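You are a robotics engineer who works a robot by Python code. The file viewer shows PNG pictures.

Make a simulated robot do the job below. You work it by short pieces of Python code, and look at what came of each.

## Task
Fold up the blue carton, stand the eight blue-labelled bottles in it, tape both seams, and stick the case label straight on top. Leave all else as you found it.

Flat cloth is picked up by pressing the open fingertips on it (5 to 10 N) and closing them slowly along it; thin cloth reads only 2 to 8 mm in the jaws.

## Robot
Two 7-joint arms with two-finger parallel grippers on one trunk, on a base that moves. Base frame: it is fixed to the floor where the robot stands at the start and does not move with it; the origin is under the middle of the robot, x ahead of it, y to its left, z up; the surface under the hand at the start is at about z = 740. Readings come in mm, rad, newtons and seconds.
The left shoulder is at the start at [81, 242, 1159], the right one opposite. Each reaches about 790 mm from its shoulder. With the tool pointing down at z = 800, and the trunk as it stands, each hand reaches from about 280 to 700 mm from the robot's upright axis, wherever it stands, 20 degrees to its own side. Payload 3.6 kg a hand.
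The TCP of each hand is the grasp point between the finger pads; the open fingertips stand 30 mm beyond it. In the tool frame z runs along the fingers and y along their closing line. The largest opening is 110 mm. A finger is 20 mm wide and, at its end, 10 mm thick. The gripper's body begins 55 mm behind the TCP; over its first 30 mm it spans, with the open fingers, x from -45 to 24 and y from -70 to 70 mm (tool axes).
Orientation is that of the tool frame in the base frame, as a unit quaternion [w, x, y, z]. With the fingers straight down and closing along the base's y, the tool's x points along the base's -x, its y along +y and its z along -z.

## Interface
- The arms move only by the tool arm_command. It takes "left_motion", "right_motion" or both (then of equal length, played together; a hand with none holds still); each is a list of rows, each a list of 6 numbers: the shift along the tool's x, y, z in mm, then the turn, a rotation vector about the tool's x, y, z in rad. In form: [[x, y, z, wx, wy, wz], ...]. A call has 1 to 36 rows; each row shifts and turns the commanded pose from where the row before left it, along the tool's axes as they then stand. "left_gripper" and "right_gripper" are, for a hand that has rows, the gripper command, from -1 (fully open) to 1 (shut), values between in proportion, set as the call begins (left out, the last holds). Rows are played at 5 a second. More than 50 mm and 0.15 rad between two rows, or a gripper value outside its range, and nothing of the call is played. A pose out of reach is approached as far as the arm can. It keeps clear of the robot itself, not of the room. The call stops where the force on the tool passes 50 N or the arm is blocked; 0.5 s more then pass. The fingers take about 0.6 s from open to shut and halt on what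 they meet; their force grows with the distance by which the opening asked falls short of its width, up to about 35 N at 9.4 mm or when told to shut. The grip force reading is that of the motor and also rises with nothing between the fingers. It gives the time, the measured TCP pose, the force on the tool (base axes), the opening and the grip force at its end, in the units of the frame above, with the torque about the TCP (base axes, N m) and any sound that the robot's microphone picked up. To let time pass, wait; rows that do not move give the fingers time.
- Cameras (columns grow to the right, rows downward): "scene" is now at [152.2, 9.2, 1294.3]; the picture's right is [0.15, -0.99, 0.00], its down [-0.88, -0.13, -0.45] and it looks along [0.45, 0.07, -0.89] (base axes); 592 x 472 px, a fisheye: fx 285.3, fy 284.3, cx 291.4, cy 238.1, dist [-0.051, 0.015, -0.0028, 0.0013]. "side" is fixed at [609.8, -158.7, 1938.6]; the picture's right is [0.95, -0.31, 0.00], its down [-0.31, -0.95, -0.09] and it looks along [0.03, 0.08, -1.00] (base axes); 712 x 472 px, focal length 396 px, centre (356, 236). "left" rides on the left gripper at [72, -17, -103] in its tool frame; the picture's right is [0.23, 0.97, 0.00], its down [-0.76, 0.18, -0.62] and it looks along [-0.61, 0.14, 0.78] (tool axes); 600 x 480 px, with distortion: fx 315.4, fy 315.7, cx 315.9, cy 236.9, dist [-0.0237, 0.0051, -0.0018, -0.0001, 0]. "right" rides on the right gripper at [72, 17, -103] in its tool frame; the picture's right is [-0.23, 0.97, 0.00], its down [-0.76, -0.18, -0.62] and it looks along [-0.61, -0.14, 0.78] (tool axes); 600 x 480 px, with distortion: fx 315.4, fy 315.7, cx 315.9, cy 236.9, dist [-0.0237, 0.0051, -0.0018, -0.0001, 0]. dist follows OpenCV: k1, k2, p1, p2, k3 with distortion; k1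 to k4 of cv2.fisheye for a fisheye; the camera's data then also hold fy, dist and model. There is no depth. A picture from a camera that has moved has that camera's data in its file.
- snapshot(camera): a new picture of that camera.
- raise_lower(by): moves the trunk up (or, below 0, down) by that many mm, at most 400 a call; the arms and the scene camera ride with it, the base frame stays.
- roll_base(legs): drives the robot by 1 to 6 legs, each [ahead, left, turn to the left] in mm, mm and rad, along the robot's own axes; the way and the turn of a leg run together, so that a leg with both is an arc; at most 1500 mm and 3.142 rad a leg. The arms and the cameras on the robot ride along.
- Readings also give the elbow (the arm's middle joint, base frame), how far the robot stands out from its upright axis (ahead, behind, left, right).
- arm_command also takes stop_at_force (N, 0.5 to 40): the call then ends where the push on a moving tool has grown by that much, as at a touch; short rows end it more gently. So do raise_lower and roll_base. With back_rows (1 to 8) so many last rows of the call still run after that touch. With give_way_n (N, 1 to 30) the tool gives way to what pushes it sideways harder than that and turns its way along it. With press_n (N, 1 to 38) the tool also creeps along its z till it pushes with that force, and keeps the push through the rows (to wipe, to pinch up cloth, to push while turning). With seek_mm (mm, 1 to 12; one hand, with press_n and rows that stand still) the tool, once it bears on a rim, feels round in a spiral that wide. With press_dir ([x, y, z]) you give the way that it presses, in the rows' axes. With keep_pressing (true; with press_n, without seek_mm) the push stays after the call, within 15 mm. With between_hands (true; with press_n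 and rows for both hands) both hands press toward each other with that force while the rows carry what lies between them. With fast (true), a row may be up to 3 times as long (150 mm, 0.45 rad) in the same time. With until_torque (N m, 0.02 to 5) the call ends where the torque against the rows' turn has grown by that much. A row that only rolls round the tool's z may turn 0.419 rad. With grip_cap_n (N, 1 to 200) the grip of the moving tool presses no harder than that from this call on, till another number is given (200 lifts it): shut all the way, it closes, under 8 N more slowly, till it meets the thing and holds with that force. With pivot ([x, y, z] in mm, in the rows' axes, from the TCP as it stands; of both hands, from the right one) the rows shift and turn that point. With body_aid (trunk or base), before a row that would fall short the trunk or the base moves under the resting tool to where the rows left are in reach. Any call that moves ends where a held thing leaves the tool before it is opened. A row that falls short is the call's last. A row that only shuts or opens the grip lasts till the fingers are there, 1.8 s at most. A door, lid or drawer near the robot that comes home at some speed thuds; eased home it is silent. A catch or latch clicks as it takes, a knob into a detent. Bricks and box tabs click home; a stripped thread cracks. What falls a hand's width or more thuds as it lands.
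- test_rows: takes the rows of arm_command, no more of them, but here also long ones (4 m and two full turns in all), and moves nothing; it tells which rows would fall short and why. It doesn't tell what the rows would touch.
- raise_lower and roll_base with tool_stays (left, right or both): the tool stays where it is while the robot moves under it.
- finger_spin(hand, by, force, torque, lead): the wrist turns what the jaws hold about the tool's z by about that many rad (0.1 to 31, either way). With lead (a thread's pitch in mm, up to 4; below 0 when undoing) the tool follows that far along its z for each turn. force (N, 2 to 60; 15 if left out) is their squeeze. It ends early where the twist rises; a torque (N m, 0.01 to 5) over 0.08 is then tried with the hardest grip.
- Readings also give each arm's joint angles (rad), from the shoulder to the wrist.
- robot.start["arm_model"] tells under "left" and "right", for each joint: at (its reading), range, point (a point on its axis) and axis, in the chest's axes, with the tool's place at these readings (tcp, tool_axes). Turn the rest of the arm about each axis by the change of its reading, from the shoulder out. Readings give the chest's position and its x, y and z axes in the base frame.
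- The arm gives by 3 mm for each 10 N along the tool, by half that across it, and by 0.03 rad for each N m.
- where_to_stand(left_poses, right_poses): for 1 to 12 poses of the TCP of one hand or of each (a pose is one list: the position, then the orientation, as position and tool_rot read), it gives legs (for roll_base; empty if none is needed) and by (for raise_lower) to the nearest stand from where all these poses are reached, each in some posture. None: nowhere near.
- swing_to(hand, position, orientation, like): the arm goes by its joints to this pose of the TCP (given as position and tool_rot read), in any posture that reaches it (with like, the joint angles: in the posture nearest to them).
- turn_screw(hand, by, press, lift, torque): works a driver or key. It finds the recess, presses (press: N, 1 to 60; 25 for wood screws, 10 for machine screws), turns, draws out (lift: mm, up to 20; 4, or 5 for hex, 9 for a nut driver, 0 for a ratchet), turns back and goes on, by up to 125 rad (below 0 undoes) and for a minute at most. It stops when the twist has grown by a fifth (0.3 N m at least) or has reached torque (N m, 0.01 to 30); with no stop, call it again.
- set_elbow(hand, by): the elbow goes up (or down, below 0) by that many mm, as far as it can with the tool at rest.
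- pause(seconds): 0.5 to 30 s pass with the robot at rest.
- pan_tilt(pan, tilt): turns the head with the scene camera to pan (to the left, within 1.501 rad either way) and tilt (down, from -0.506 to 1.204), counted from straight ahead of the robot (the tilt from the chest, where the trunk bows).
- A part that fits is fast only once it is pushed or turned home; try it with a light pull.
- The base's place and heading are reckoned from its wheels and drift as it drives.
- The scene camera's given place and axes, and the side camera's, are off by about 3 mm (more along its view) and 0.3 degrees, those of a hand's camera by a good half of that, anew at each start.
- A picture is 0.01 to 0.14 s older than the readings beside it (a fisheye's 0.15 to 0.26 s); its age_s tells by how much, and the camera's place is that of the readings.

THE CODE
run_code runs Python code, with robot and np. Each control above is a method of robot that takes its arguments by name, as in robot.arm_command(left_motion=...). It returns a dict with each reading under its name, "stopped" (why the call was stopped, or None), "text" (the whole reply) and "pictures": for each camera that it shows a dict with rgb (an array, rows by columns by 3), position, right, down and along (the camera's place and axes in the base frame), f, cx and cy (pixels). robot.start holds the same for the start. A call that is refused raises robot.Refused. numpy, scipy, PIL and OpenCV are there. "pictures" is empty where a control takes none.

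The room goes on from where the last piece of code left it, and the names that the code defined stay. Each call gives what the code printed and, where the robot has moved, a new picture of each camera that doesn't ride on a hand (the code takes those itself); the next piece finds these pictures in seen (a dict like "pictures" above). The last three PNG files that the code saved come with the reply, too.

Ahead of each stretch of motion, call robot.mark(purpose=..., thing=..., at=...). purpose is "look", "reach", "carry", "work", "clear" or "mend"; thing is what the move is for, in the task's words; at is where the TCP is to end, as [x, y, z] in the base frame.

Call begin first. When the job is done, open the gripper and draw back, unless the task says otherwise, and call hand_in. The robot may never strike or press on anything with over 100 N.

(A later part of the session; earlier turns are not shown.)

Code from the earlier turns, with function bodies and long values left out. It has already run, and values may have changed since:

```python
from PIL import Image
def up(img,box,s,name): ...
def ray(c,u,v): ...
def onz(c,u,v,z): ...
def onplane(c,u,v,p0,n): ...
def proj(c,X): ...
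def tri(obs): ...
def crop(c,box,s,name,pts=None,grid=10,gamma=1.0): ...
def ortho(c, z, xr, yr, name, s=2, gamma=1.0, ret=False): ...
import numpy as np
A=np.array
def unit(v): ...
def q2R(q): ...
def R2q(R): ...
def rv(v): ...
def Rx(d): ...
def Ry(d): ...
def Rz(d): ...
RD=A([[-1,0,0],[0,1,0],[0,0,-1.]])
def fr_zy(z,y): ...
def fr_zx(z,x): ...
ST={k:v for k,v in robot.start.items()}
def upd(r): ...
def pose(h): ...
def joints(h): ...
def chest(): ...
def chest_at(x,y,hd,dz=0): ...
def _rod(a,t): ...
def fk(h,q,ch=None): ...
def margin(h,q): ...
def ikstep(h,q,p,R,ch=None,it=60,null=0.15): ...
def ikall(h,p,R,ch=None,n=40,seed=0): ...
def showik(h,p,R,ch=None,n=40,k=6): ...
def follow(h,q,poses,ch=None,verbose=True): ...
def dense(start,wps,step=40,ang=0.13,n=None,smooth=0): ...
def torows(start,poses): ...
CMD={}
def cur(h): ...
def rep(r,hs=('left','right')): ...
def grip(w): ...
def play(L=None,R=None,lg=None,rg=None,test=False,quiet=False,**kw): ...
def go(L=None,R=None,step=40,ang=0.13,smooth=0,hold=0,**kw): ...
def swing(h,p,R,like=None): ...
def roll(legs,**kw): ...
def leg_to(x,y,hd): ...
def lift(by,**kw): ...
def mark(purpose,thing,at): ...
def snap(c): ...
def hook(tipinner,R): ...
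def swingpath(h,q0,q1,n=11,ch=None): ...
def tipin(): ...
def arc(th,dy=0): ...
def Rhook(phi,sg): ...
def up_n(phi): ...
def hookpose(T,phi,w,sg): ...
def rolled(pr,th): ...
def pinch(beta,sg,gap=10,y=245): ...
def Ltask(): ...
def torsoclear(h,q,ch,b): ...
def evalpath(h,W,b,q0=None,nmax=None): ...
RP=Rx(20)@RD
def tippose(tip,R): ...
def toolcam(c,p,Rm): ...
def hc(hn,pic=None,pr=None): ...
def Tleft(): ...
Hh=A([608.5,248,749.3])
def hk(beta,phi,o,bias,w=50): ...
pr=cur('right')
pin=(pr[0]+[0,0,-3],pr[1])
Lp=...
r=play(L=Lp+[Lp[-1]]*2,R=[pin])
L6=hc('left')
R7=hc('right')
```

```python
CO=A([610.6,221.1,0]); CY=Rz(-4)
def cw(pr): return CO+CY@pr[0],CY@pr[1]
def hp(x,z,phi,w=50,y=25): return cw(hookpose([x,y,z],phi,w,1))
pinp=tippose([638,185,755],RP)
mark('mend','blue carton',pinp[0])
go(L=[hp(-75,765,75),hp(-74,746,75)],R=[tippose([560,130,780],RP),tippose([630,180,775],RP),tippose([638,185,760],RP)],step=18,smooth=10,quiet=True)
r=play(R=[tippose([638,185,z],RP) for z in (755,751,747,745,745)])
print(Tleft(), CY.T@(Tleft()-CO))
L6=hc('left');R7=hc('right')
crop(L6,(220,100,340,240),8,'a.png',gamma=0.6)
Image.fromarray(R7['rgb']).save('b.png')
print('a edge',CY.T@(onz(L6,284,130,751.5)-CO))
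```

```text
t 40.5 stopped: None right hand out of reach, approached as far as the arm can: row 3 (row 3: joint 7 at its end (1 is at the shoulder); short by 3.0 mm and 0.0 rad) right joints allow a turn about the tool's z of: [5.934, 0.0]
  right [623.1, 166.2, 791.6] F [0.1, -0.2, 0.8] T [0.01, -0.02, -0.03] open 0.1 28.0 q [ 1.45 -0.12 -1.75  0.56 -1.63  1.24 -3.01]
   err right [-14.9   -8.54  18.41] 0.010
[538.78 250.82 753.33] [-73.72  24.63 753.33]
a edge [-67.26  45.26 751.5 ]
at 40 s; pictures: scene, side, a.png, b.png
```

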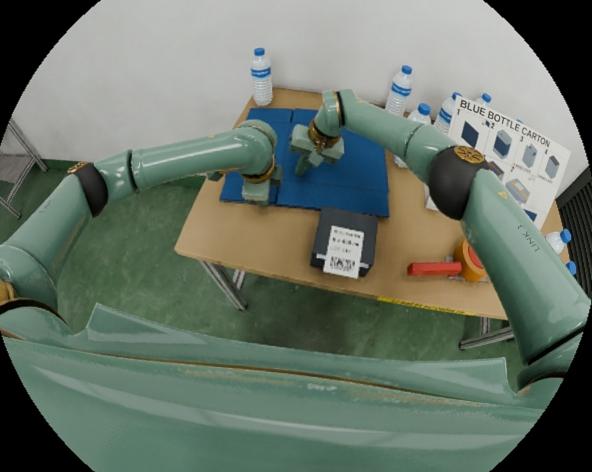

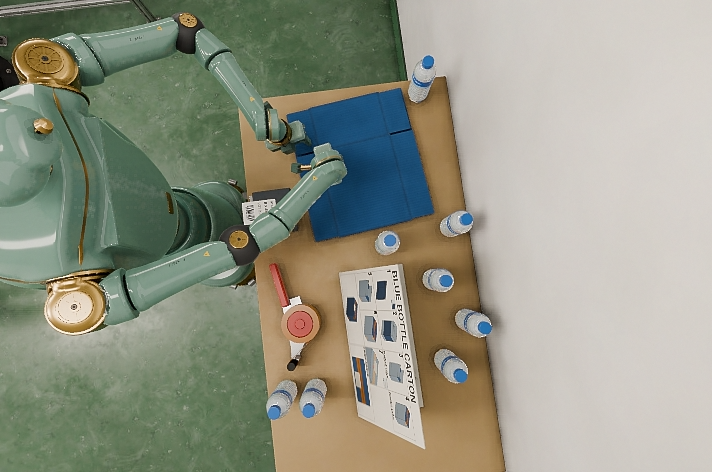

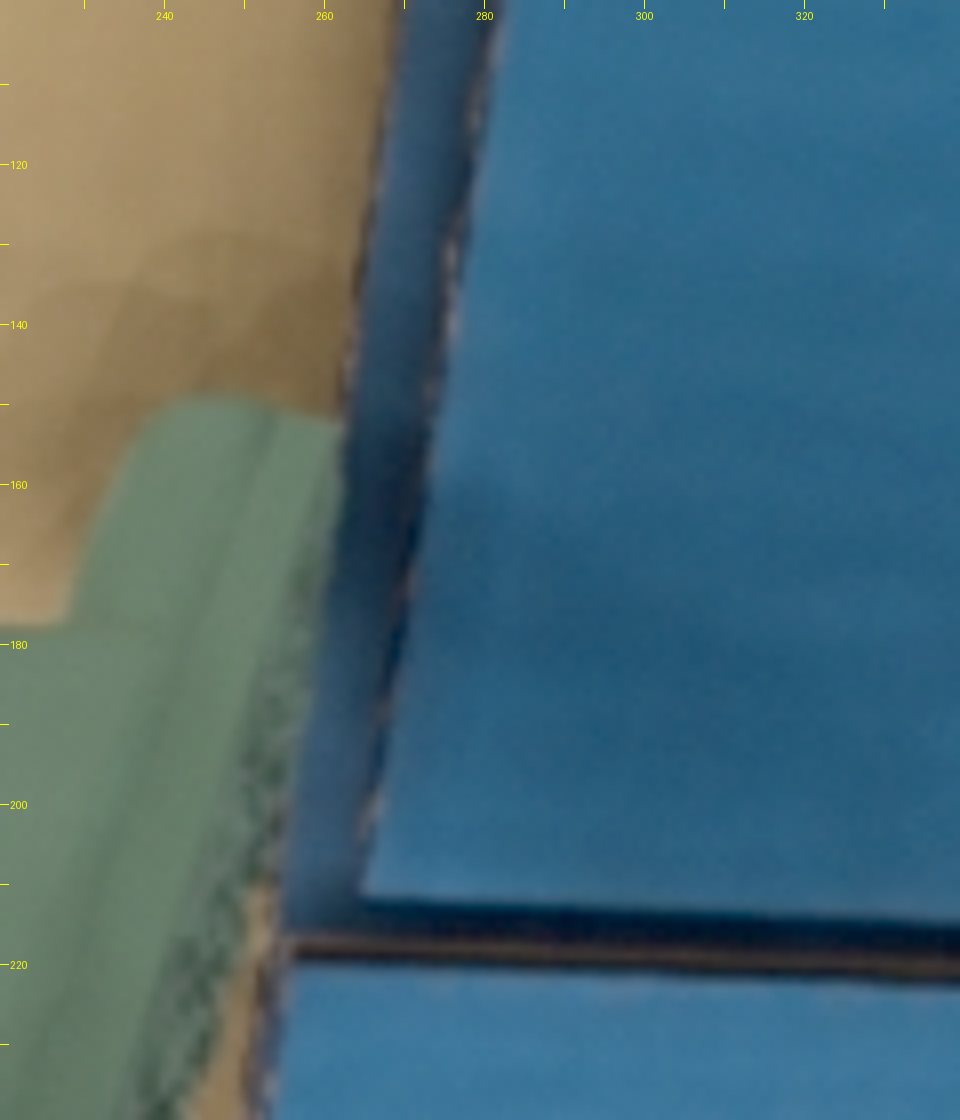

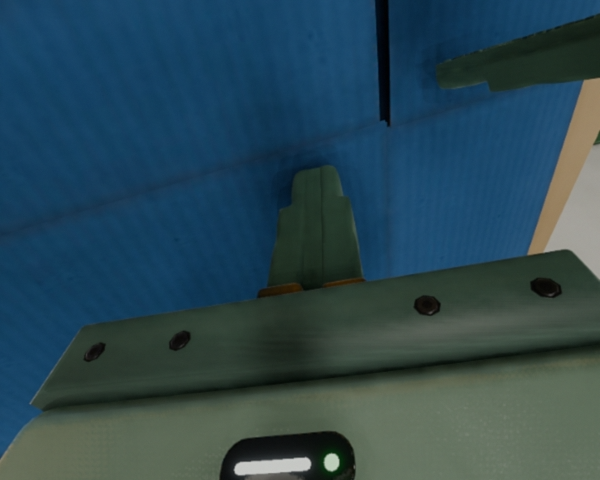

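```python
lib2=r'''
def handspheres(hn,w):
    S=[]
    for sg in(1,-1):
        for z in(25,17):
            for x in(-5,5): S.append([x,sg*(w/2+5),z,5.5])
        for z in(5,-8,-21,-34,-47): S.append([0,sg*(w/2+8),z,10])
        S.append([0,sg*min(w/2+5,58),-68,13])
    nf=len(S)
    for z in(-67,-85,-103):
        for y in(-47,-24,0,24,47):
            for x in(-12,12): S.append([x,y,z,14])
        for y in(-9,9):
            if z>-100: S.append([-33,y,z,14])
    S+=[[0,0,-135,42],[0,0,-165,45],[0,0,-190,55]]
    s=-1 if hn=='left' else 1
    S+=[[80,s*19,-114,25],[58,s*10,-125,10]]
    return A(S,float),nf
def spheres(hn,p,R,w=110,q=None,ch=None,fingers=True):
    S,nf=handspheres(hn,w)
    if not fingers: S=S[nf:]
    O=np.c_[S[:,:3]@R.T+p,S[:,3]]
    if q is not None:
        pts=fk(hn,q,ch)[2]
        O=np.r_[O,[np.r_[pts[3]+(pts[5]-pts[3])*t,45] for t in np.linspace(0,1,6)],[np.r_[pts[3],62]],[np.r_[pts[1]+(pts[3]-pts[1])*t,55] for t in np.linspace(0.3,1,4)]]
    return O
def d_box(S,c,R,hs):
    l=np.abs((S[:,:3]-c)@R)-hs
    return (np.linalg.norm(np.maximum(l,0),axis=1)+np.minimum(l.max(1),0)-S[:,3]).min()
def d_cyl(S,xy,r,z0,z1):
    a=np.hypot(S[:,0]-xy[0],S[:,1]-xy[1])-r; b=np.maximum(z0-S[:,2],S[:,2]-z1)
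    return (np.hypot(np.maximum(a,0),np.maximum(b,0))+np.minimum(np.maximum(a,b),0)-S[:,3]).min()
def d_ss(S,T): return (np.linalg.norm(S[:,None,:3]-T[None,:,:3],axis=2)-S[:,None,3]-T[None,:,3]).min()
TR=Rz(-10.8); TO=A([421,459,0.])
BOT={'FL':(961,307),'B1':(714,-111),'B2':(918,-119),'B3':(818,-251),'B4':(871,-391),'B5':(775,-483),'N1':(393,-447),'N2':(312,-420)}
def obst(S,skip=()):
    D={}
    D['table']=d_box(S,TO+TR@A([328,-600,720]),TR,A([328,600,20]))
    D['disp']=d_box(S,A([433,78,777.]),TR,A([56,60,38]))
    D['wall']=(660-((S[:,:3]-TO)@TR)[:,0]-S[:,3]).min()
    Rc=Rz(-10.3)@Ry(30)
    D['card']=min(d_box(S,A([597,-370,870.]),Rc,A([3,214,152])),d_box(S,A([692,-386,870.]),Rz(-10.3)@Ry(-9),A([3,212,133])))
    for k,v in BOT.items(): D[k]=min(d_cyl(S,v,32,740,895),d_cyl(S,v,17,740,940))
    if 'gun' not in skip: D['gun']=min(d_cyl(S,(409,-252),55,740,802),d_box(S,A([381,-128,770.]),np.eye(3),A([11,63,25])),d_cyl(S,(355,-355),16,740,795))
    return {k:v for k,v in D.items() if k not in skip}
def worst(D,lim=25): return {k:round(float(v)) for k,v in D.items() if v<lim}
_play=play
def play(L=None,R=None,**kw):
    r=_play(L,R,**kw)
    if not kw.get('test'):
        short=[k for k in r if 'out of reach' in k]
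        if short or r['stopped']:
            CMD.clear()
            if kw.get('quiet'): print('!!',r['stopped'],[r[k] for k in short])
    return r
def gos(L=None,R=None,**kw):
    """test first; move only if all is in reach"""
    t={k:v for k,v in kw.items() if k in('step','ang','smooth')}
    r=go(L,R,test=True,**t)
    if 'every row is in reach' not in r['text']: raise RuntimeError('not in reach')
    return go(L,R,**kw)
def plays(L=None,R=None,**kw):
    r=play(L,R,test=True)
    if 'every row is in reach' not in r['text']: raise RuntimeError('not in reach')
    return play(L,R,**kw)
'''
open('lib2.py','w').write(lib2); exec(lib2); CMD.clear()
Ls=[spheres('left',*hp(-69,745,75),50),spheres('left',*hp(-58,775,55),50),spheres('left',*hp(-5,758,45),50)]
for yaw,pit,rol in[(-20,15,25),(-30,15,25),(-30,20,30),(-25,10,35),(-40,20,30),(-15,15,35)]:
    Rp=Ry(-pit)@Rx(rol)@Rz(yaw)@RD; pp=tippose([628,172,748],Rp)
    S=spheres('right',*pp,0,fingers=False)
    q,e,_=ikstep('right',joints('right'),*pp)
    print(yaw,pit,rol,[round(d_ss(S,x)) for x in Ls],worst(obst(S)),q,round(e), robot.test_rows(right_motion=torows(cur('right'),[pp]))['text'][:60])
```

```text
-20 15 25 [29, 28, 32] {} [ 1.4   0.11 -1.75  0.97 -1.79  0.84 -2.34] 0 every row is in reach
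-30 15 25 [21, 19, 22] {} [ 1.4   0.11 -1.74  0.97 -1.8   0.84 -2.17] 0 every row is in reach
-30 20 30 [32, 31, 35] {} [ 1.35  0.18 -1.71  1.06 -1.82  0.7  -2.16] 0 every row is in reach
-25 10 35 [49, 50, 50] {} [ 1.31  0.11 -1.57  0.81 -1.57  0.93 -2.64] 0 every row is in reach
-40 20 30 [25, 23, 27] {} [ 1.35  0.18 -1.7   1.06 -1.83  0.71 -1.99] 0 every row is in reach
-15 15 35 [52, 59, 45] {} [ 1.3   0.16 -1.6   0.94 -1.62  0.81 -2.71] 0 every row is in reach
at 40 s; pictures: scene, side
```

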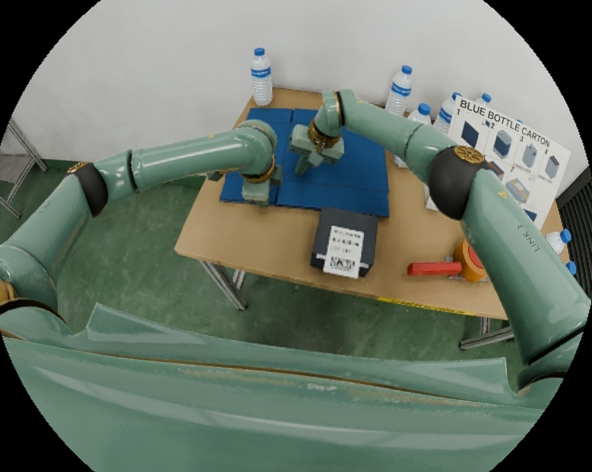

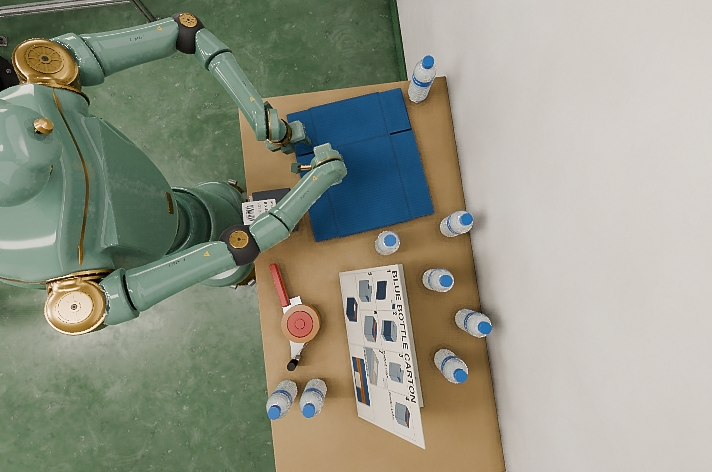

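```python
print('a edge',CY.T@(onz(L6,277,130,751.5)-CO), Tleft())
RP=Ry(-15)@Rx(28)@Rz(-22)@RD
Rr=dense(cur('right'),[tippose([626,180,764],RP)],n=4)+[tippose([627,181,z],RP) for z in(757,752,748,748)]
Ll=dense(cur('left'),[hp(-74.5,745.2,75)],n=4)
mark('mend','blue carton',Rr[-1][0])
r=plays(L=Ll,R=Rr)
print(CY.T@(Tleft()-CO))
r=play(L=[hp(x,745.2,75) for x in(-72.5,-70.5,-68.5,-67,-66,-66,-66)])
rep(r,('right',)); print(CY.T@(Tleft()-CO))
L6=hc('left')
crop(L6,(220,100,340,240),8,'a.png',gamma=0.6)
```

```text
a edge [-70.32  44.86 751.5 ] [538.78 250.82 753.33]
test 8 rows: every row is in reach
t 42.1 stopped: None left joints allow a turn about the tool's z of: [3.142, -2.967] right joints allow a turn about the tool's z of: [5.76, -0.524]
  left [553.9, 251.1, 782.4] F [-0.5, 0.7, 0.2] T [0.03, 0.02, 0.0] open 50.3 0.0 q [ 1.19  0.5  -1.45  1.64  1.32 -1.62  0.13]
  right [619.5, 165.8, 780.5] F [-0.5, -2.0, 17.1] T [0.07, -0.03, 0.02] open 0.1 27.4 q [ 1.41  0.11 -1.76  0.97 -1.69  0.78 -2.35]
   err left [-0.47  1.01  1.75] 0.005
   err right [-0.64 -1.12  6.91] 0.012
[-75.21  25.81 746.92]
t 43.6 stopped: None left_mean force: [-1.56, 0.16, -0.09] right_mean force: [-1.9, -1.77, 15.54] left joints allow a turn about the tool's z of: [3.142, -2.967]
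  left [562.2, 250.2, 780.3] F [-1.1, 0.8, 0.1] T [0.01, 0.03, 0.0] open 50.5 0.8 q [ 1.19  0.49 -1.44  1.61  1.33 -1.61  0.1 ]
   err left [-0.65  0.7  -0.35] 0.006
t 43.6 stopped: None left_mean force: [-1.56, 0.16, -0.09] right_mean force: [-1.9, -1.77, 15.54] left joints allow a turn about the tool's z of: [3.142, -2.967]
  right [619.5, 165.9, 780.6] F [-1.0, -2.2, 15.6] T [0.04, 0.01, -0.01] open 0.1 27.2 q [ 1.41  0.11 -1.76  0.98 -1.69  0.78 -2.35]
[-67.06  25.49 744.85]
at 44 s; pictures: scene, side, a.png
```

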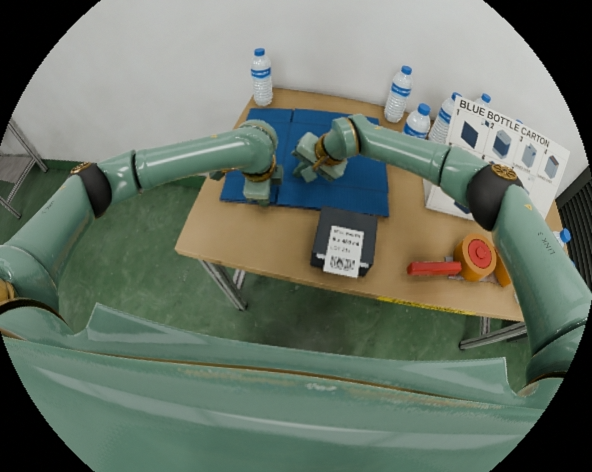

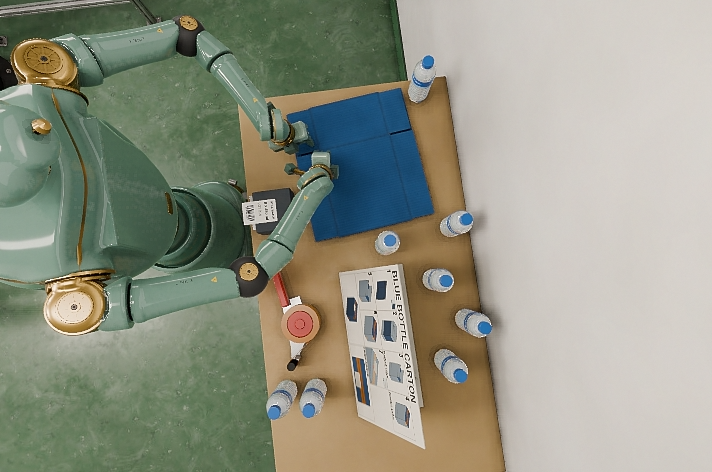

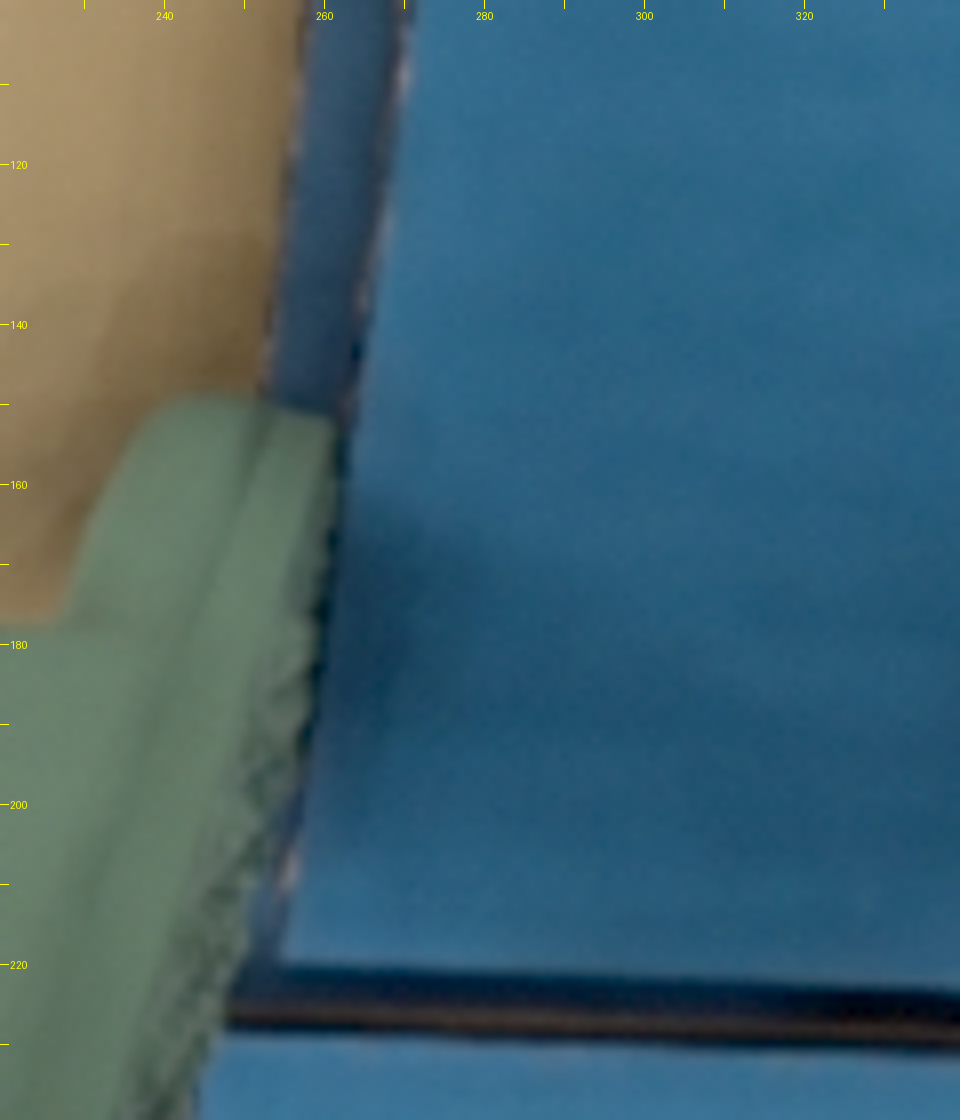

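```python
def hk(beta,phi,o,bias,w=50):
    b=np.radians(beta);a=np.radians(phi)
    T=A([3.6,749.0])+(71.5-bias)*A([-np.cos(b),np.sin(b)])+o*A([np.cos(a),-np.sin(a)])
    return hp(T[0],T[1],phi,w)
print(CY.T@(hk(0,75,4,0.9)[0]-cur('left')[0]))
mark('work','blue carton',hk(7,72,4,5)[0])
r=play(L=[hk(0,75,4,2.5),hk(0,75,4,4),hk(0,75,4,4.5),hk(0,75,4,4.5),hk(0,75,4,4.5)],R=[tippose([627,181,745.5],RP)])
r=play(L=[hk(1.5,75,4,4.7),hk(3,74,4,5),hk(5,73,4,5),hk(7,72,4,5),hk(7,72,4,5),hk(7,72,4,5)])
rep(r,('right',)); print(CY.T@(Tleft()-CO))
L6=hc('left');R7=hc('right')
crop(L6,(150,30,500,300),3.4,'a.png',gamma=0.6)
Image.fromarray(R7['rgb']).save('b.png')
```

```text
[ 0.04 -0.   -0.06]
t 44.7 stopped: None left_mean force: [-5.53, 1.61, -0.99] right_mean force: [-0.47, -2.26, 18.56] left joints allow a turn about the tool's z of: [3.142, -2.967] right joints allow a turn about the tool's z of: [5.76, -0.524]
  left [563.0, 249.9, 780.7] F [-5.4, 1.4, -0.8] T [0.01, 0.2, 0.01] open 51.0 2.6 q [ 1.2   0.49 -1.44  1.59  1.34 -1.61  0.08]
  right [620.0, 165.9, 780.2] F [-0.4, -2.7, 18.4] T [0.09, -0.02, -0.03] open 0.1 26.7 q [ 1.41  0.11 -1.76  0.97 -1.69  0.78 -2.35]
   err left [-3.47  0.65  0.12] 0.011
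   err right [-0.14 -1.02  9.11] 0.014
t 46.0 stopped: None left_mean force: [-5.87, 2.77, -0.55] right_mean force: [1.06, -2.18, 18.45] left joints allow a turn about the tool's z of: [3.142, -3.665]
  left [563.0, 251.1, 788.6] F [-5.6, 2.9, -0.2] T [0.12, 0.17, -0.03] open 51.0 3.0 q [ 1.2   0.51 -1.44  1.65  1.28 -1.62  0.13]
   err left [-2.8   1.81 -0.96] 0.011
t 46.0 stopped: None left_mean force: [-5.87, 2.77, -0.55] right_mean force: [1.06, -2.18, 18.45] left joints allow a turn about the tool's z of: [3.142, -3.665]
  right [621.5, 166.9, 780.1] F [0.6, -2.0, 18.7] T [0.13, -0.09, -0.01] open 0.1 27.0 q [ 1.41  0.11 -1.76  0.97 -1.69  0.78 -2.35]
[-64.93  26.74 752.34]
at 46 s; pictures: scene, side, a.png, b.png
```

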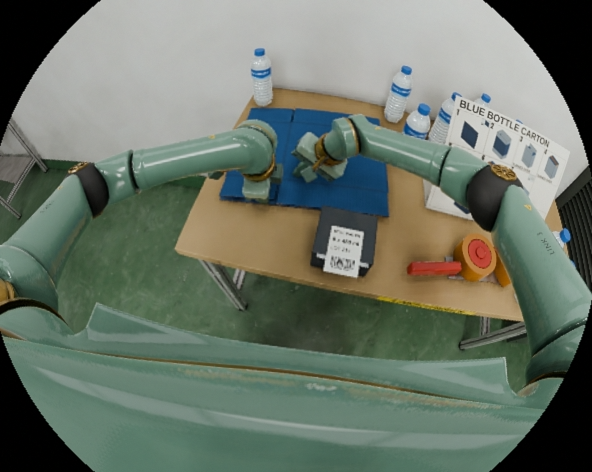

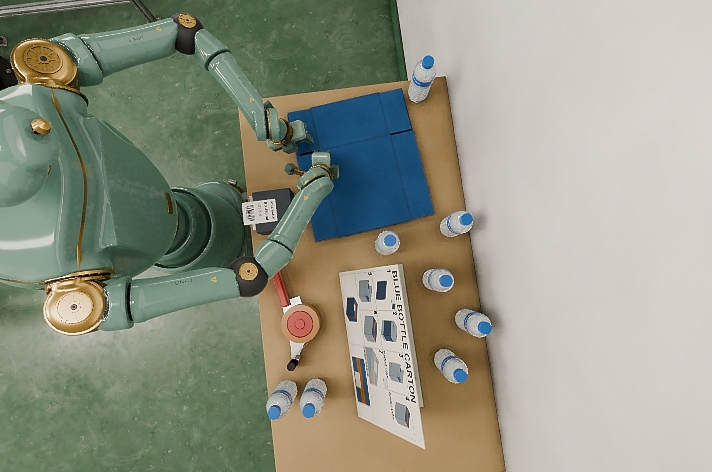

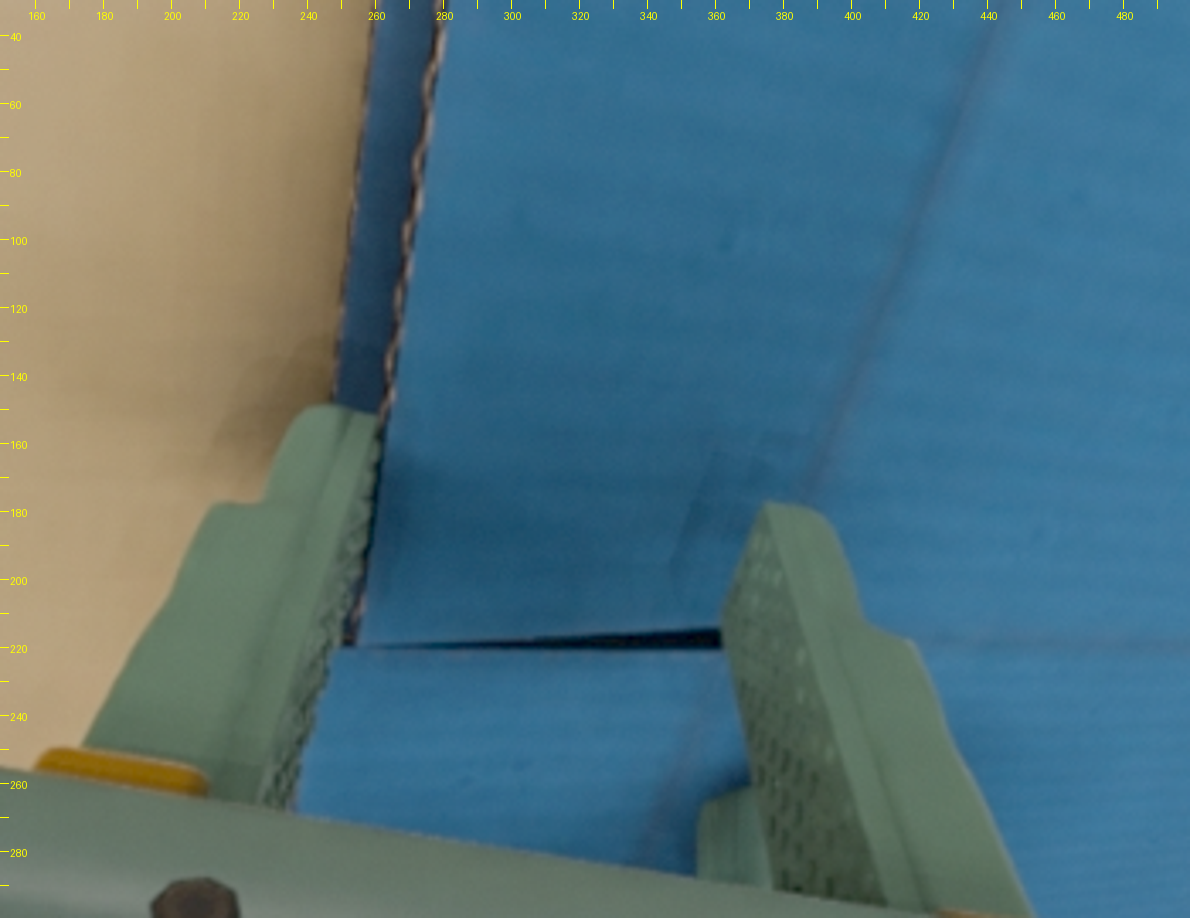

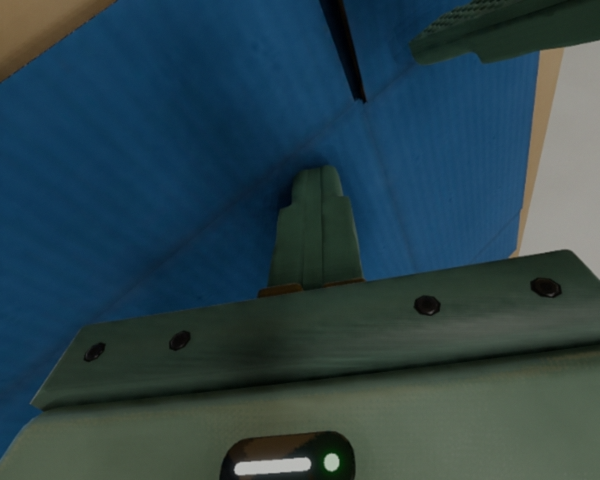

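```python
Lp=[hk(10,69,4,5),hk(14,65,4,5),hk(18,61,4,5),hk(22,57,4.3,5),hk(26,53,5,5),hk(30,50,7,5)]
mark('work','blue carton',Lp[-1][0])
r=plays(L=Lp+[Lp[-1]]*2)
rep(r,('right',)); print(CY.T@(Tleft()-CO))
L6=hc('left');R7=hc('right')
crop(L6,(150,30,500,300),3.4,'a.png',gamma=0.6)
Image.fromarray(R7['rgb']).save('b.png')
```

```text
test 8 rows: every row is in reach
t 47.7 stopped: None left_mean force: [-5.04, 0.84, -0.67] right_mean force: [3.06, -1.73, 17.81] left joints allow a turn about the tool's z of: [4.014, -3.665]
  left [561.0, 250.0, 817.4] F [-4.8, 1.3, -0.7] T [0.07, 0.14, 0.0] open 51.1 2.6 q [ 1.14  0.58 -1.5   1.89  0.82 -1.63  0.38]
   err left [-1.84  0.5   1.46] 0.013
t 47.7 stopped: None left_mean force: [-5.04, 0.84, -0.67] right_mean force: [3.06, -1.73, 17.81] left joints allow a turn about the tool's z of: [4.014, -3.665]
  right [622.1, 165.3, 780.4] F [2.3, -0.9, 17.7] T [0.07, -0.11, -0.01] open 0.1 26.9 q [ 1.41  0.11 -1.76  0.97 -1.69  0.78 -2.35]
[-52.28  25.36 778.  ]
at 48 s; pictures: scene, side, a.png, b.png
```

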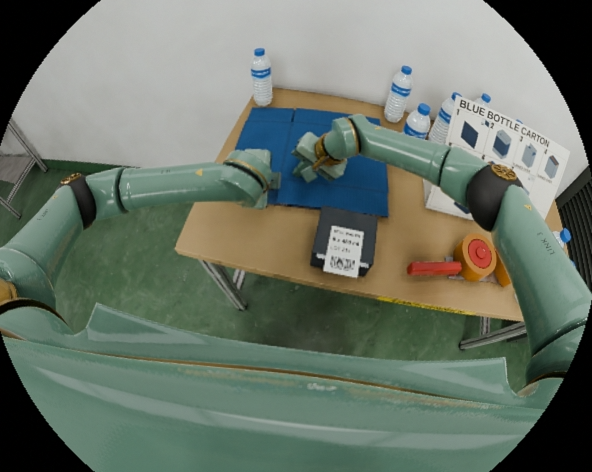

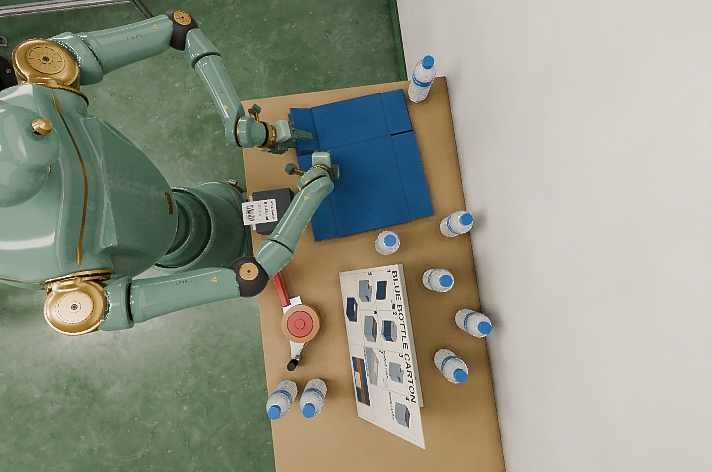

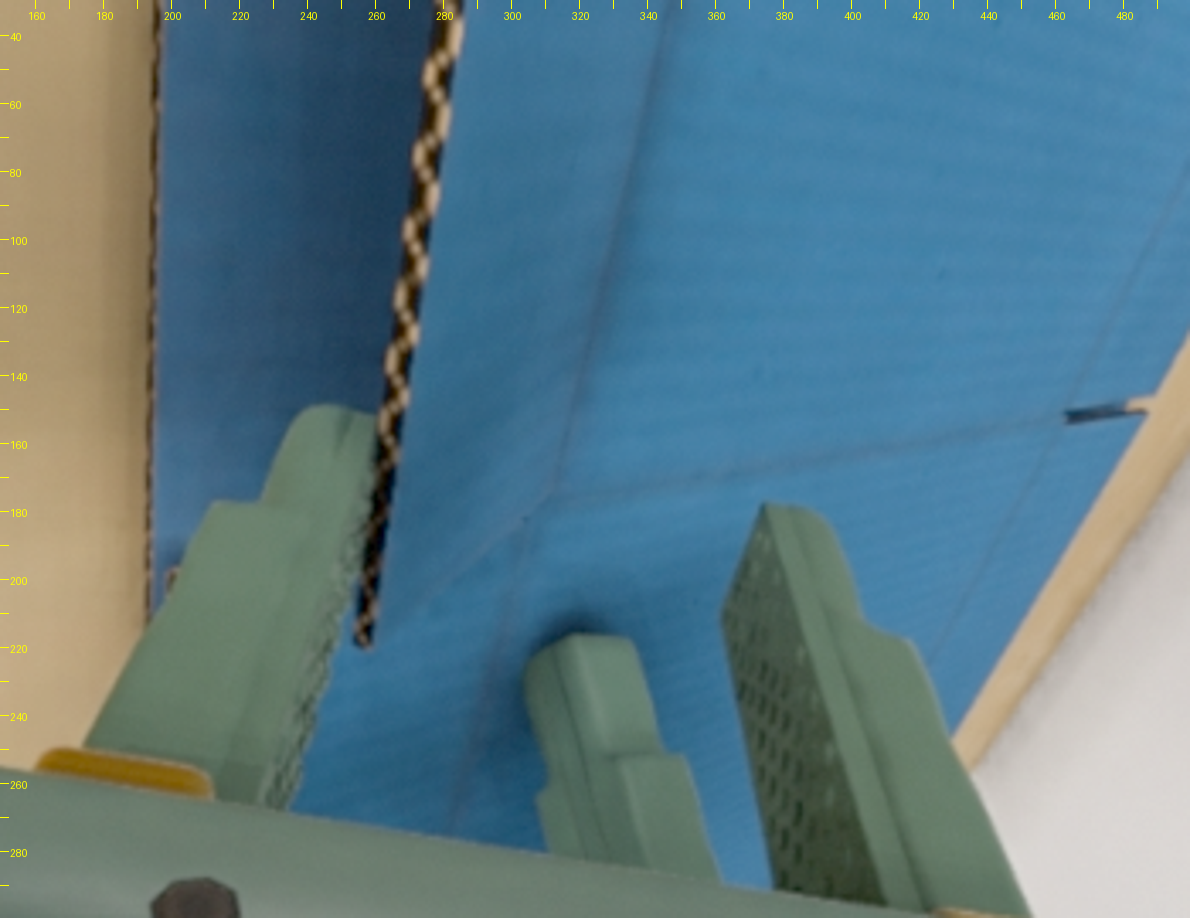

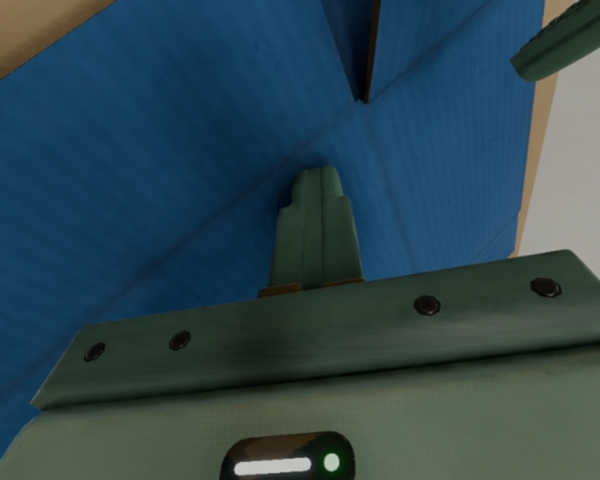

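```python
print('slot root',tri([(L6,312.5,175.5),(R7,365.5,101)]), CY.T@(tri([(L6,312.5,175.5),(R7,365.5,101)])[0]-CO))
HL=A([3.0,750.5])   # hinge, mid-thickness, local
def apose(beta,gap=14):
    b=np.radians(beta); R=Rhook(beta,1)
    tip=A([HL[0]-gap*np.cos(b),25,HL[1]+gap*np.sin(b)])
    return cw((tip-30*R[:,2],R))
c0=cur('left')
Lp=[c0,c0]+dense(c0,[apose(46,48),apose(46,14)],step=10)
mark('reach','blue carton',Lp[-1][0])
r=plays(L=Lp,lg=grip(14))
r=play(L=[Lp[-1]]*4,lg=1)
L6=hc('left');R7=hc('right')
crop(L6,(150,30,500,300),3.4,'a.png',gamma=0.6)
Image.fromarray(R7['rgb']).save('b.png')
```

```text
slot root (array([615.34, 221.32, 752.88]), [1.5, 1.5]) [  4.71   0.55 752.88]
test 7 rows: every row is in reach
t 49.7 stopped: None left joints allow a turn about the tool's z of: [4.014, -3.84]
  left [583.7, 248.7, 781.4] F [-3.4, 0.3, -2.2] T [-0.02, -0.04, 0.04] open 14.3 1.7 q [ 1.1   0.54 -1.54  1.75  0.61 -1.47  0.36]
   err left [-1.15  0.74 -0.75] 0.003
t 50.9 stopped: None left_mean force: [0.29, -0.25, 2.09] right_mean force: [2.64, -1.59, 18.24] left joints allow a turn about the tool's z of: [4.014, -3.84]
  left [586.3, 248.9, 783.5] F [0.8, 0.9, 3.2] T [-0.14, -0.29, 0.17] open 3.0 35.1 q [ 1.1   0.54 -1.54  1.75  0.59 -1.46  0.36]
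   err left [1.45 0.94 1.35] 0.015
at 51 s; pictures: scene, side, a.png, b.png
```

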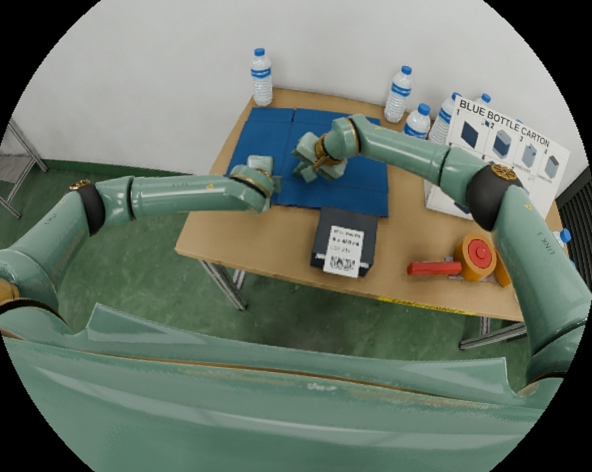

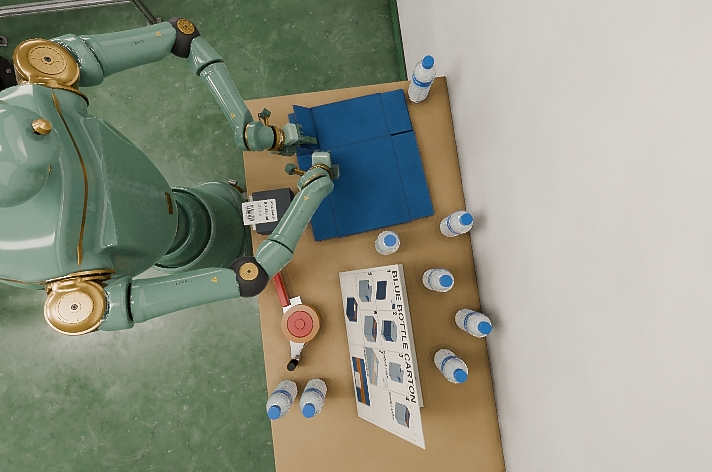

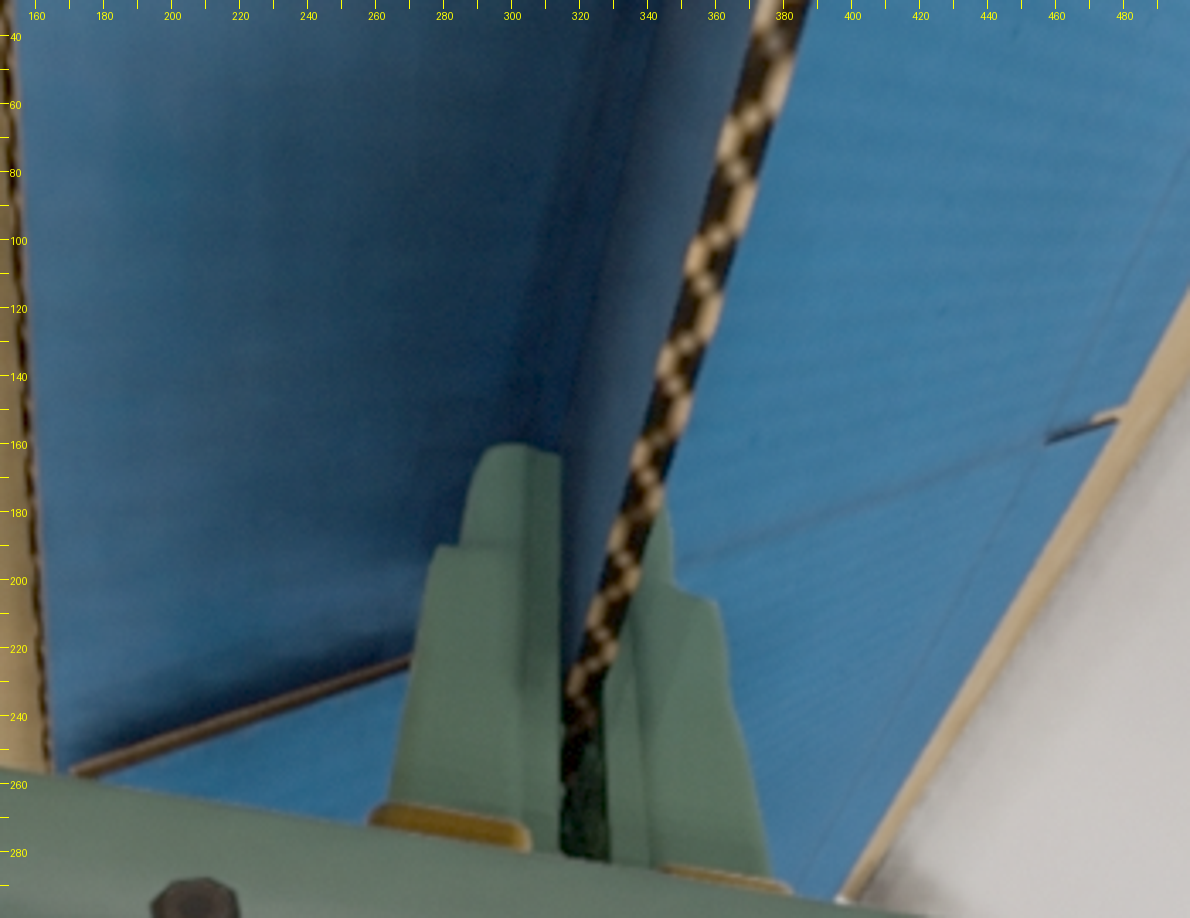

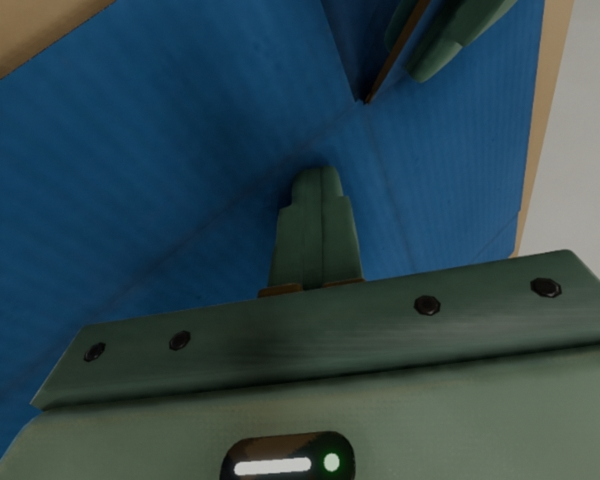

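```python
def sleeveR(psi,inc): return Rz(psi)@Ry(inc)
def apinch(H,psi,inc,beta,gap=14):
    R=sleeveR(psi,inc)@Rhook(beta,1); return A(H,float)-(gap+30)*R[:,2],R
H0=CO+CY@A([3.0,25,750.5])
print(apinch(H0,-4,0,46)[0]-cur('left')[0])
def Hat(inc,xy,extra=0): return A([xy[0],xy[1],748+(290+extra)*np.sin(np.radians(inc))])
U2=[apinch(H0+[0,0,150],-4,0,46),apinch(Hat(42,(605,250)),4,42,32),apinch(Hat(60,(595,260)),30,60,42),apinch(Hat(75,(588,270)),58,75,45),apinch(Hat(90,(581,276),6),83,90,40)]
def dirv(a): a=np.radians(a); return A([np.cos(a),np.sin(a),0])
ZV=A([0,0,1.])
def wallpinch(E,ang,r,side,beta,gap,zh):
    n=dirv(ang+90*side); b=np.radians(beta); z=-(n*np.sin(b)+ZV*np.cos(b)); R=fr_zx(z,-dirv(ang))
    H=A([E[0],E[1],zh])+r*dirv(ang)+1.6*n
    return H-(gap+30)*z,R
E=(470,290)
print(wallpinch(E,-7,112,1,40,14,1044)[0],U2[-1][0],np.abs(wallpinch(E,-7,112,1,40,14,1044)[1]-U2[-1][1]).max())
def opening(th,ba,bd,mid=-8): return wallpinch(E,mid+th/2,112,1,ba,14,1044),wallpinch(E,mid-th/2,85,-1,bd,18,1046)
seq=[opening(2,40,10),opening(2,40,40),opening(45,30,30),opening(90,15,15),opening(120,10,10),opening(90,0,0)]
for dz in(100,150,200):
    b=(*ST['robot x, y, heading'],dz); ch=chest_at(*b)
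    U=[apinch(H0+[0,0,dz],-4,0,46)]+U2[1:]
    e,m,c,Q=evalpath('left',U+[s_[0] for s_ in seq],b,joints('left')); print(dz,'L',round(e),m,round(c),Q[-1])
    for q_ in(A([1.5,0.5,-1.8,1.6,-1.9,1.2,-2.3]),A([1.2,0.7,-1.3,1.7,1.5,-1.7,1.2])):
        e,m,c,Q=evalpath('right',[s_[1] for s_ in seq],b,q_); print('   R',round(e),m,round(c),Q[0],Q[-1])
for l_,r_ in seq: print(round(d_ss(spheres('left',*l_,3),spheres('right',*r_,3))),end=' ')
```

```text
[-0.  0.  0.]
[ 584.81  306.01 1077.71] [ 584.45  304.07 1077.71] 2.220446049250313e-16
100 L 0 [1.16 0.83 0.97 0.57 0.4  0.76 0.51] 181 [ 1.8   0.8  -1.6   1.73  2.24 -1.93  2.31]
   R 0 [0.98 0.28 0.75 0.88 0.89 1.18 0.76] 187 [ 1.79  0.   -1.64  1.25 -1.75  1.31 -2.24] [ 1.98 -0.12 -1.82  1.21 -1.76  1.68 -1.55]
   R 0 [0.98 0.29 0.78 0.88 0.5  1.12 0.04] 160 [ 1.57 -0.02 -1.31  1.25  1.92 -1.62  1.76] [ 1.94 -0.11 -1.76  1.21  2.36 -1.74  2.65]
150 L 0 [1.35 0.8  1.07 0.58 0.53 0.79 0.54] 181 [ 1.61  0.8  -1.49  1.73  2.09 -1.91  2.29]
   R 0 [1.08 0.27 0.72 0.9  0.8  1.26 0.78] 175 [ 1.7  -0.   -1.67  1.24 -1.79  1.24 -2.23] [ 1.88 -0.13 -1.85  1.21 -1.82  1.61 -1.5 ]
   R 0 [1.1  0.29 0.77 0.9  0.64 1.17 0.02] 153 [ 1.46 -0.02 -1.32  1.24  1.81 -1.56  1.7 ] [ 1.82 -0.12 -1.76  1.21  2.22 -1.69  2.64]
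200 L 0 [1.55 0.76 1.19 0.61 0.66 0.84 0.58] 181 [ 1.42  0.77 -1.37  1.7   1.95 -1.9   2.26]
   R 0 [1.19 0.26 0.69 0.94 0.72 1.32 0.76] 153 [ 1.6  -0.02 -1.7   1.19 -1.83  1.17 -2.23] [ 1.77 -0.14 -1.88  1.18 -1.88  1.54 -1.47]
   R 0 [1.28 0.28 0.81 0.94 0.8  1.09 0.02] 143 [ 1.36 -0.03 -1.32  1.19  1.7  -1.5   1.63] [ 1.66 -0.12 -1.72  1.18  2.07 -1.69  2.64]
-10 19 74 14 -5 -30
at 51 s; pictures: none, as the robot has not moved
```

```python
Rw=Rx(20)@Rz(-10)@RD
W=[tippose([620,170,800],RP),tippose([520,60,900],RP),(A([410,-40,960.]),Rw)]
for p_,R_ in dense(cur('right'),W,smooth=40): print(worst(obst(spheres('right',p_,R_,40))),end=' ')
mark('clear','blue carton',W[-1][0])
gos(R=W,smooth=40,rg=grip(36))
r=play(L=[cur('left')]*3)
mark('carry','blue carton',pose('left')[0]+[0,0,150])
lift(150)
L7=hc('left'); Image.fromarray((255*(L7['rgb']/255.)**0.7).astype(np.uint8)).save('a.png')
```

```text
{} {} {} {} {} {} {} {} {} {} test 10 rows: every row is in reach
t 53.4 stopped: None right joints allow a turn about the tool's z of: [5.411, -0.524]
  right [409.3, -38.8, 960.2] F [-0.2, 0.2, -0.2] T [-0.02, 0.02, 0.0] open 36.3 0.0 q [ 1.97  1.02 -1.9   2.19 -1.72  1.28 -2.33]
   err right [-0.7  1.2  0.2] 0.008
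t 54.1 stopped: None left_mean force: [-0.17, 0.2, 4.55] right_mean force: [0.09, -0.03, 0.33] left joints allow a turn about the tool's z of: [4.014, -3.84]
  left [586.2, 248.4, 783.6] F [-0.5, 0.6, 5.2] T [-0.17, -0.29, -0.01] open 3.0 34.7 q [ 1.1   0.54 -1.54  1.75  0.59 -1.46  0.36]
   err left [1.35 0.44 1.45] 0.015
t 56.5 stopped: None
  left [585.9, 248.6, 929.8] F [-0.1, 0.0, -2.0] T [0.06, 0.08, -0.02] open 3.0 35.4 q [ 0.73  0.41 -1.09  1.58  0.5  -1.41 -0.06]
  right [410.3, -38.9, 1109.0] F [-0.5, 0.2, -0.1] T [-0.03, 0.0, -0.02] open 36.3 0.0 q [ 1.58  0.97 -1.58  2.02 -1.84  1.49 -2.48]
  chest [49.1, 179.7, 1311.6] [0.9932, -0.0997, -0.0603]
at 57 s; pictures: scene, side, a.png
```

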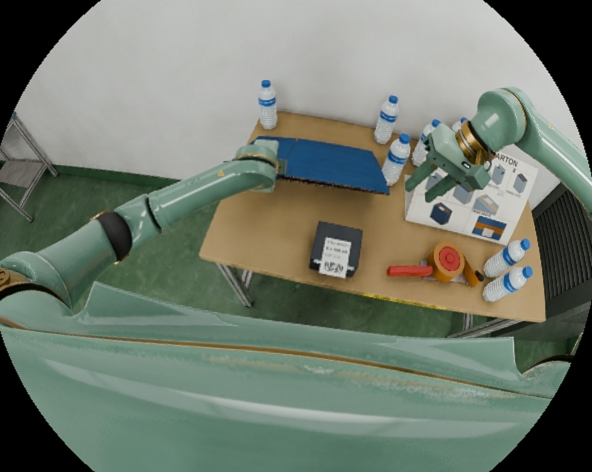

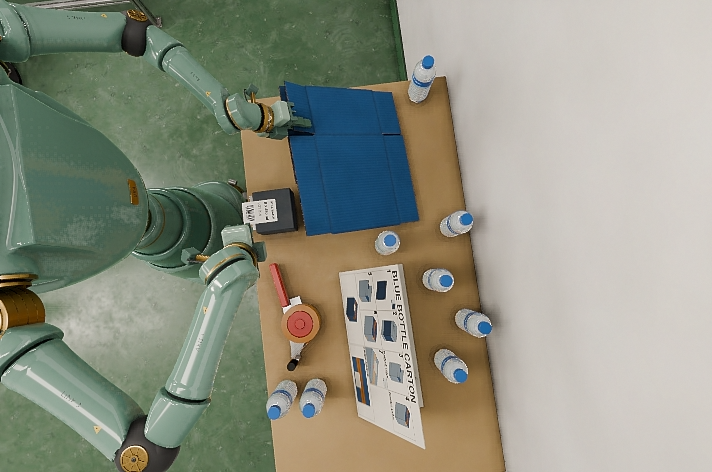

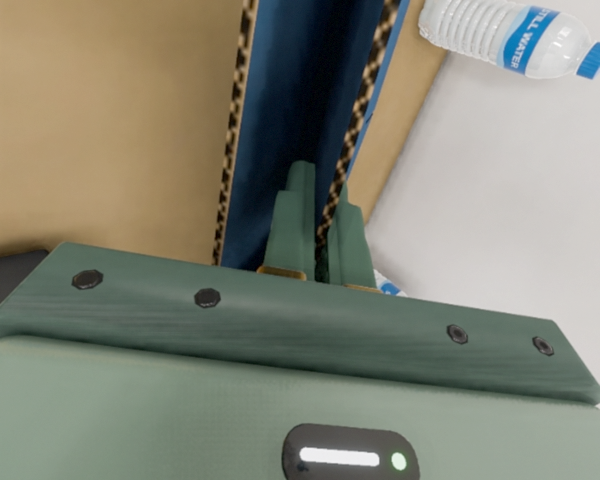

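```python
def chest_at(x,y,hd,dz=0):
    R=Rz(np.degrees(hd)); pit=np.interp(dz,[-200,0,150,240],[0.32,0.172,0.06,0.0]); ox=np.interp(dz,[-200,0,150,240],[110,61,24,4])
    return R@A([ox,3,1162.4+dz])+A([x,y,0]), R@Ry(np.degrees(pit))
U2=[apinch(Hat(45,(560,245)),22,45,68),apinch(Hat(60,(570,245)),45,60,66),apinch(Hat(75,(580,248)),60,75,53),apinch(Hat(90,(590,250),4),70,90,40)]
print([u[0] for u in U2])
follow('left',joints('left'),dense(cur('left'),U2))
mark('carry','blue carton',U2[-1][0])
gos(L=U2,step=25,ang=0.1,smooth=20,hold=3)
L7=hc('left'); Image.fromarray((255*(L7['rgb']/255.)**0.7).astype(np.uint8)).resize((1200,960),Image.BICUBIC).save('a.png')
```

```text
[array([575.94, 251.44, 993.56]), array([ 588.29,  263.29, 1034.74]), array([ 593.54,  271.46, 1062.79]), array([ 599.67,  276.58, 1075.71])]
   left err 0.0 0.000 minmarg [1.71 0.53 1.51 0.53 0.57 0.61 2.16] end [ 1.15  0.4  -0.8   0.98  2.25 -2.01  0.85] jump 0.18
test 22 rows: every row is in reach
t 61.6 stopped: None left_mean force: [0.1, -0.26, -1.3] right_mean force: [-0.15, 0.01, -0.11] left joints allow a turn about the tool's z of: [4.189, -2.269]
  left [600.3, 276.3, 1077.4] F [-0.5, -0.3, -1.7] T [0.13, 0.13, 0.01] open 3.0 35.2 q [ 1.08  0.33 -0.59  0.99  2.16 -2.17  0.95]
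   err left [ 0.63 -0.28  1.69] 0.012
at 62 s; pictures: scene, side, a.png
```

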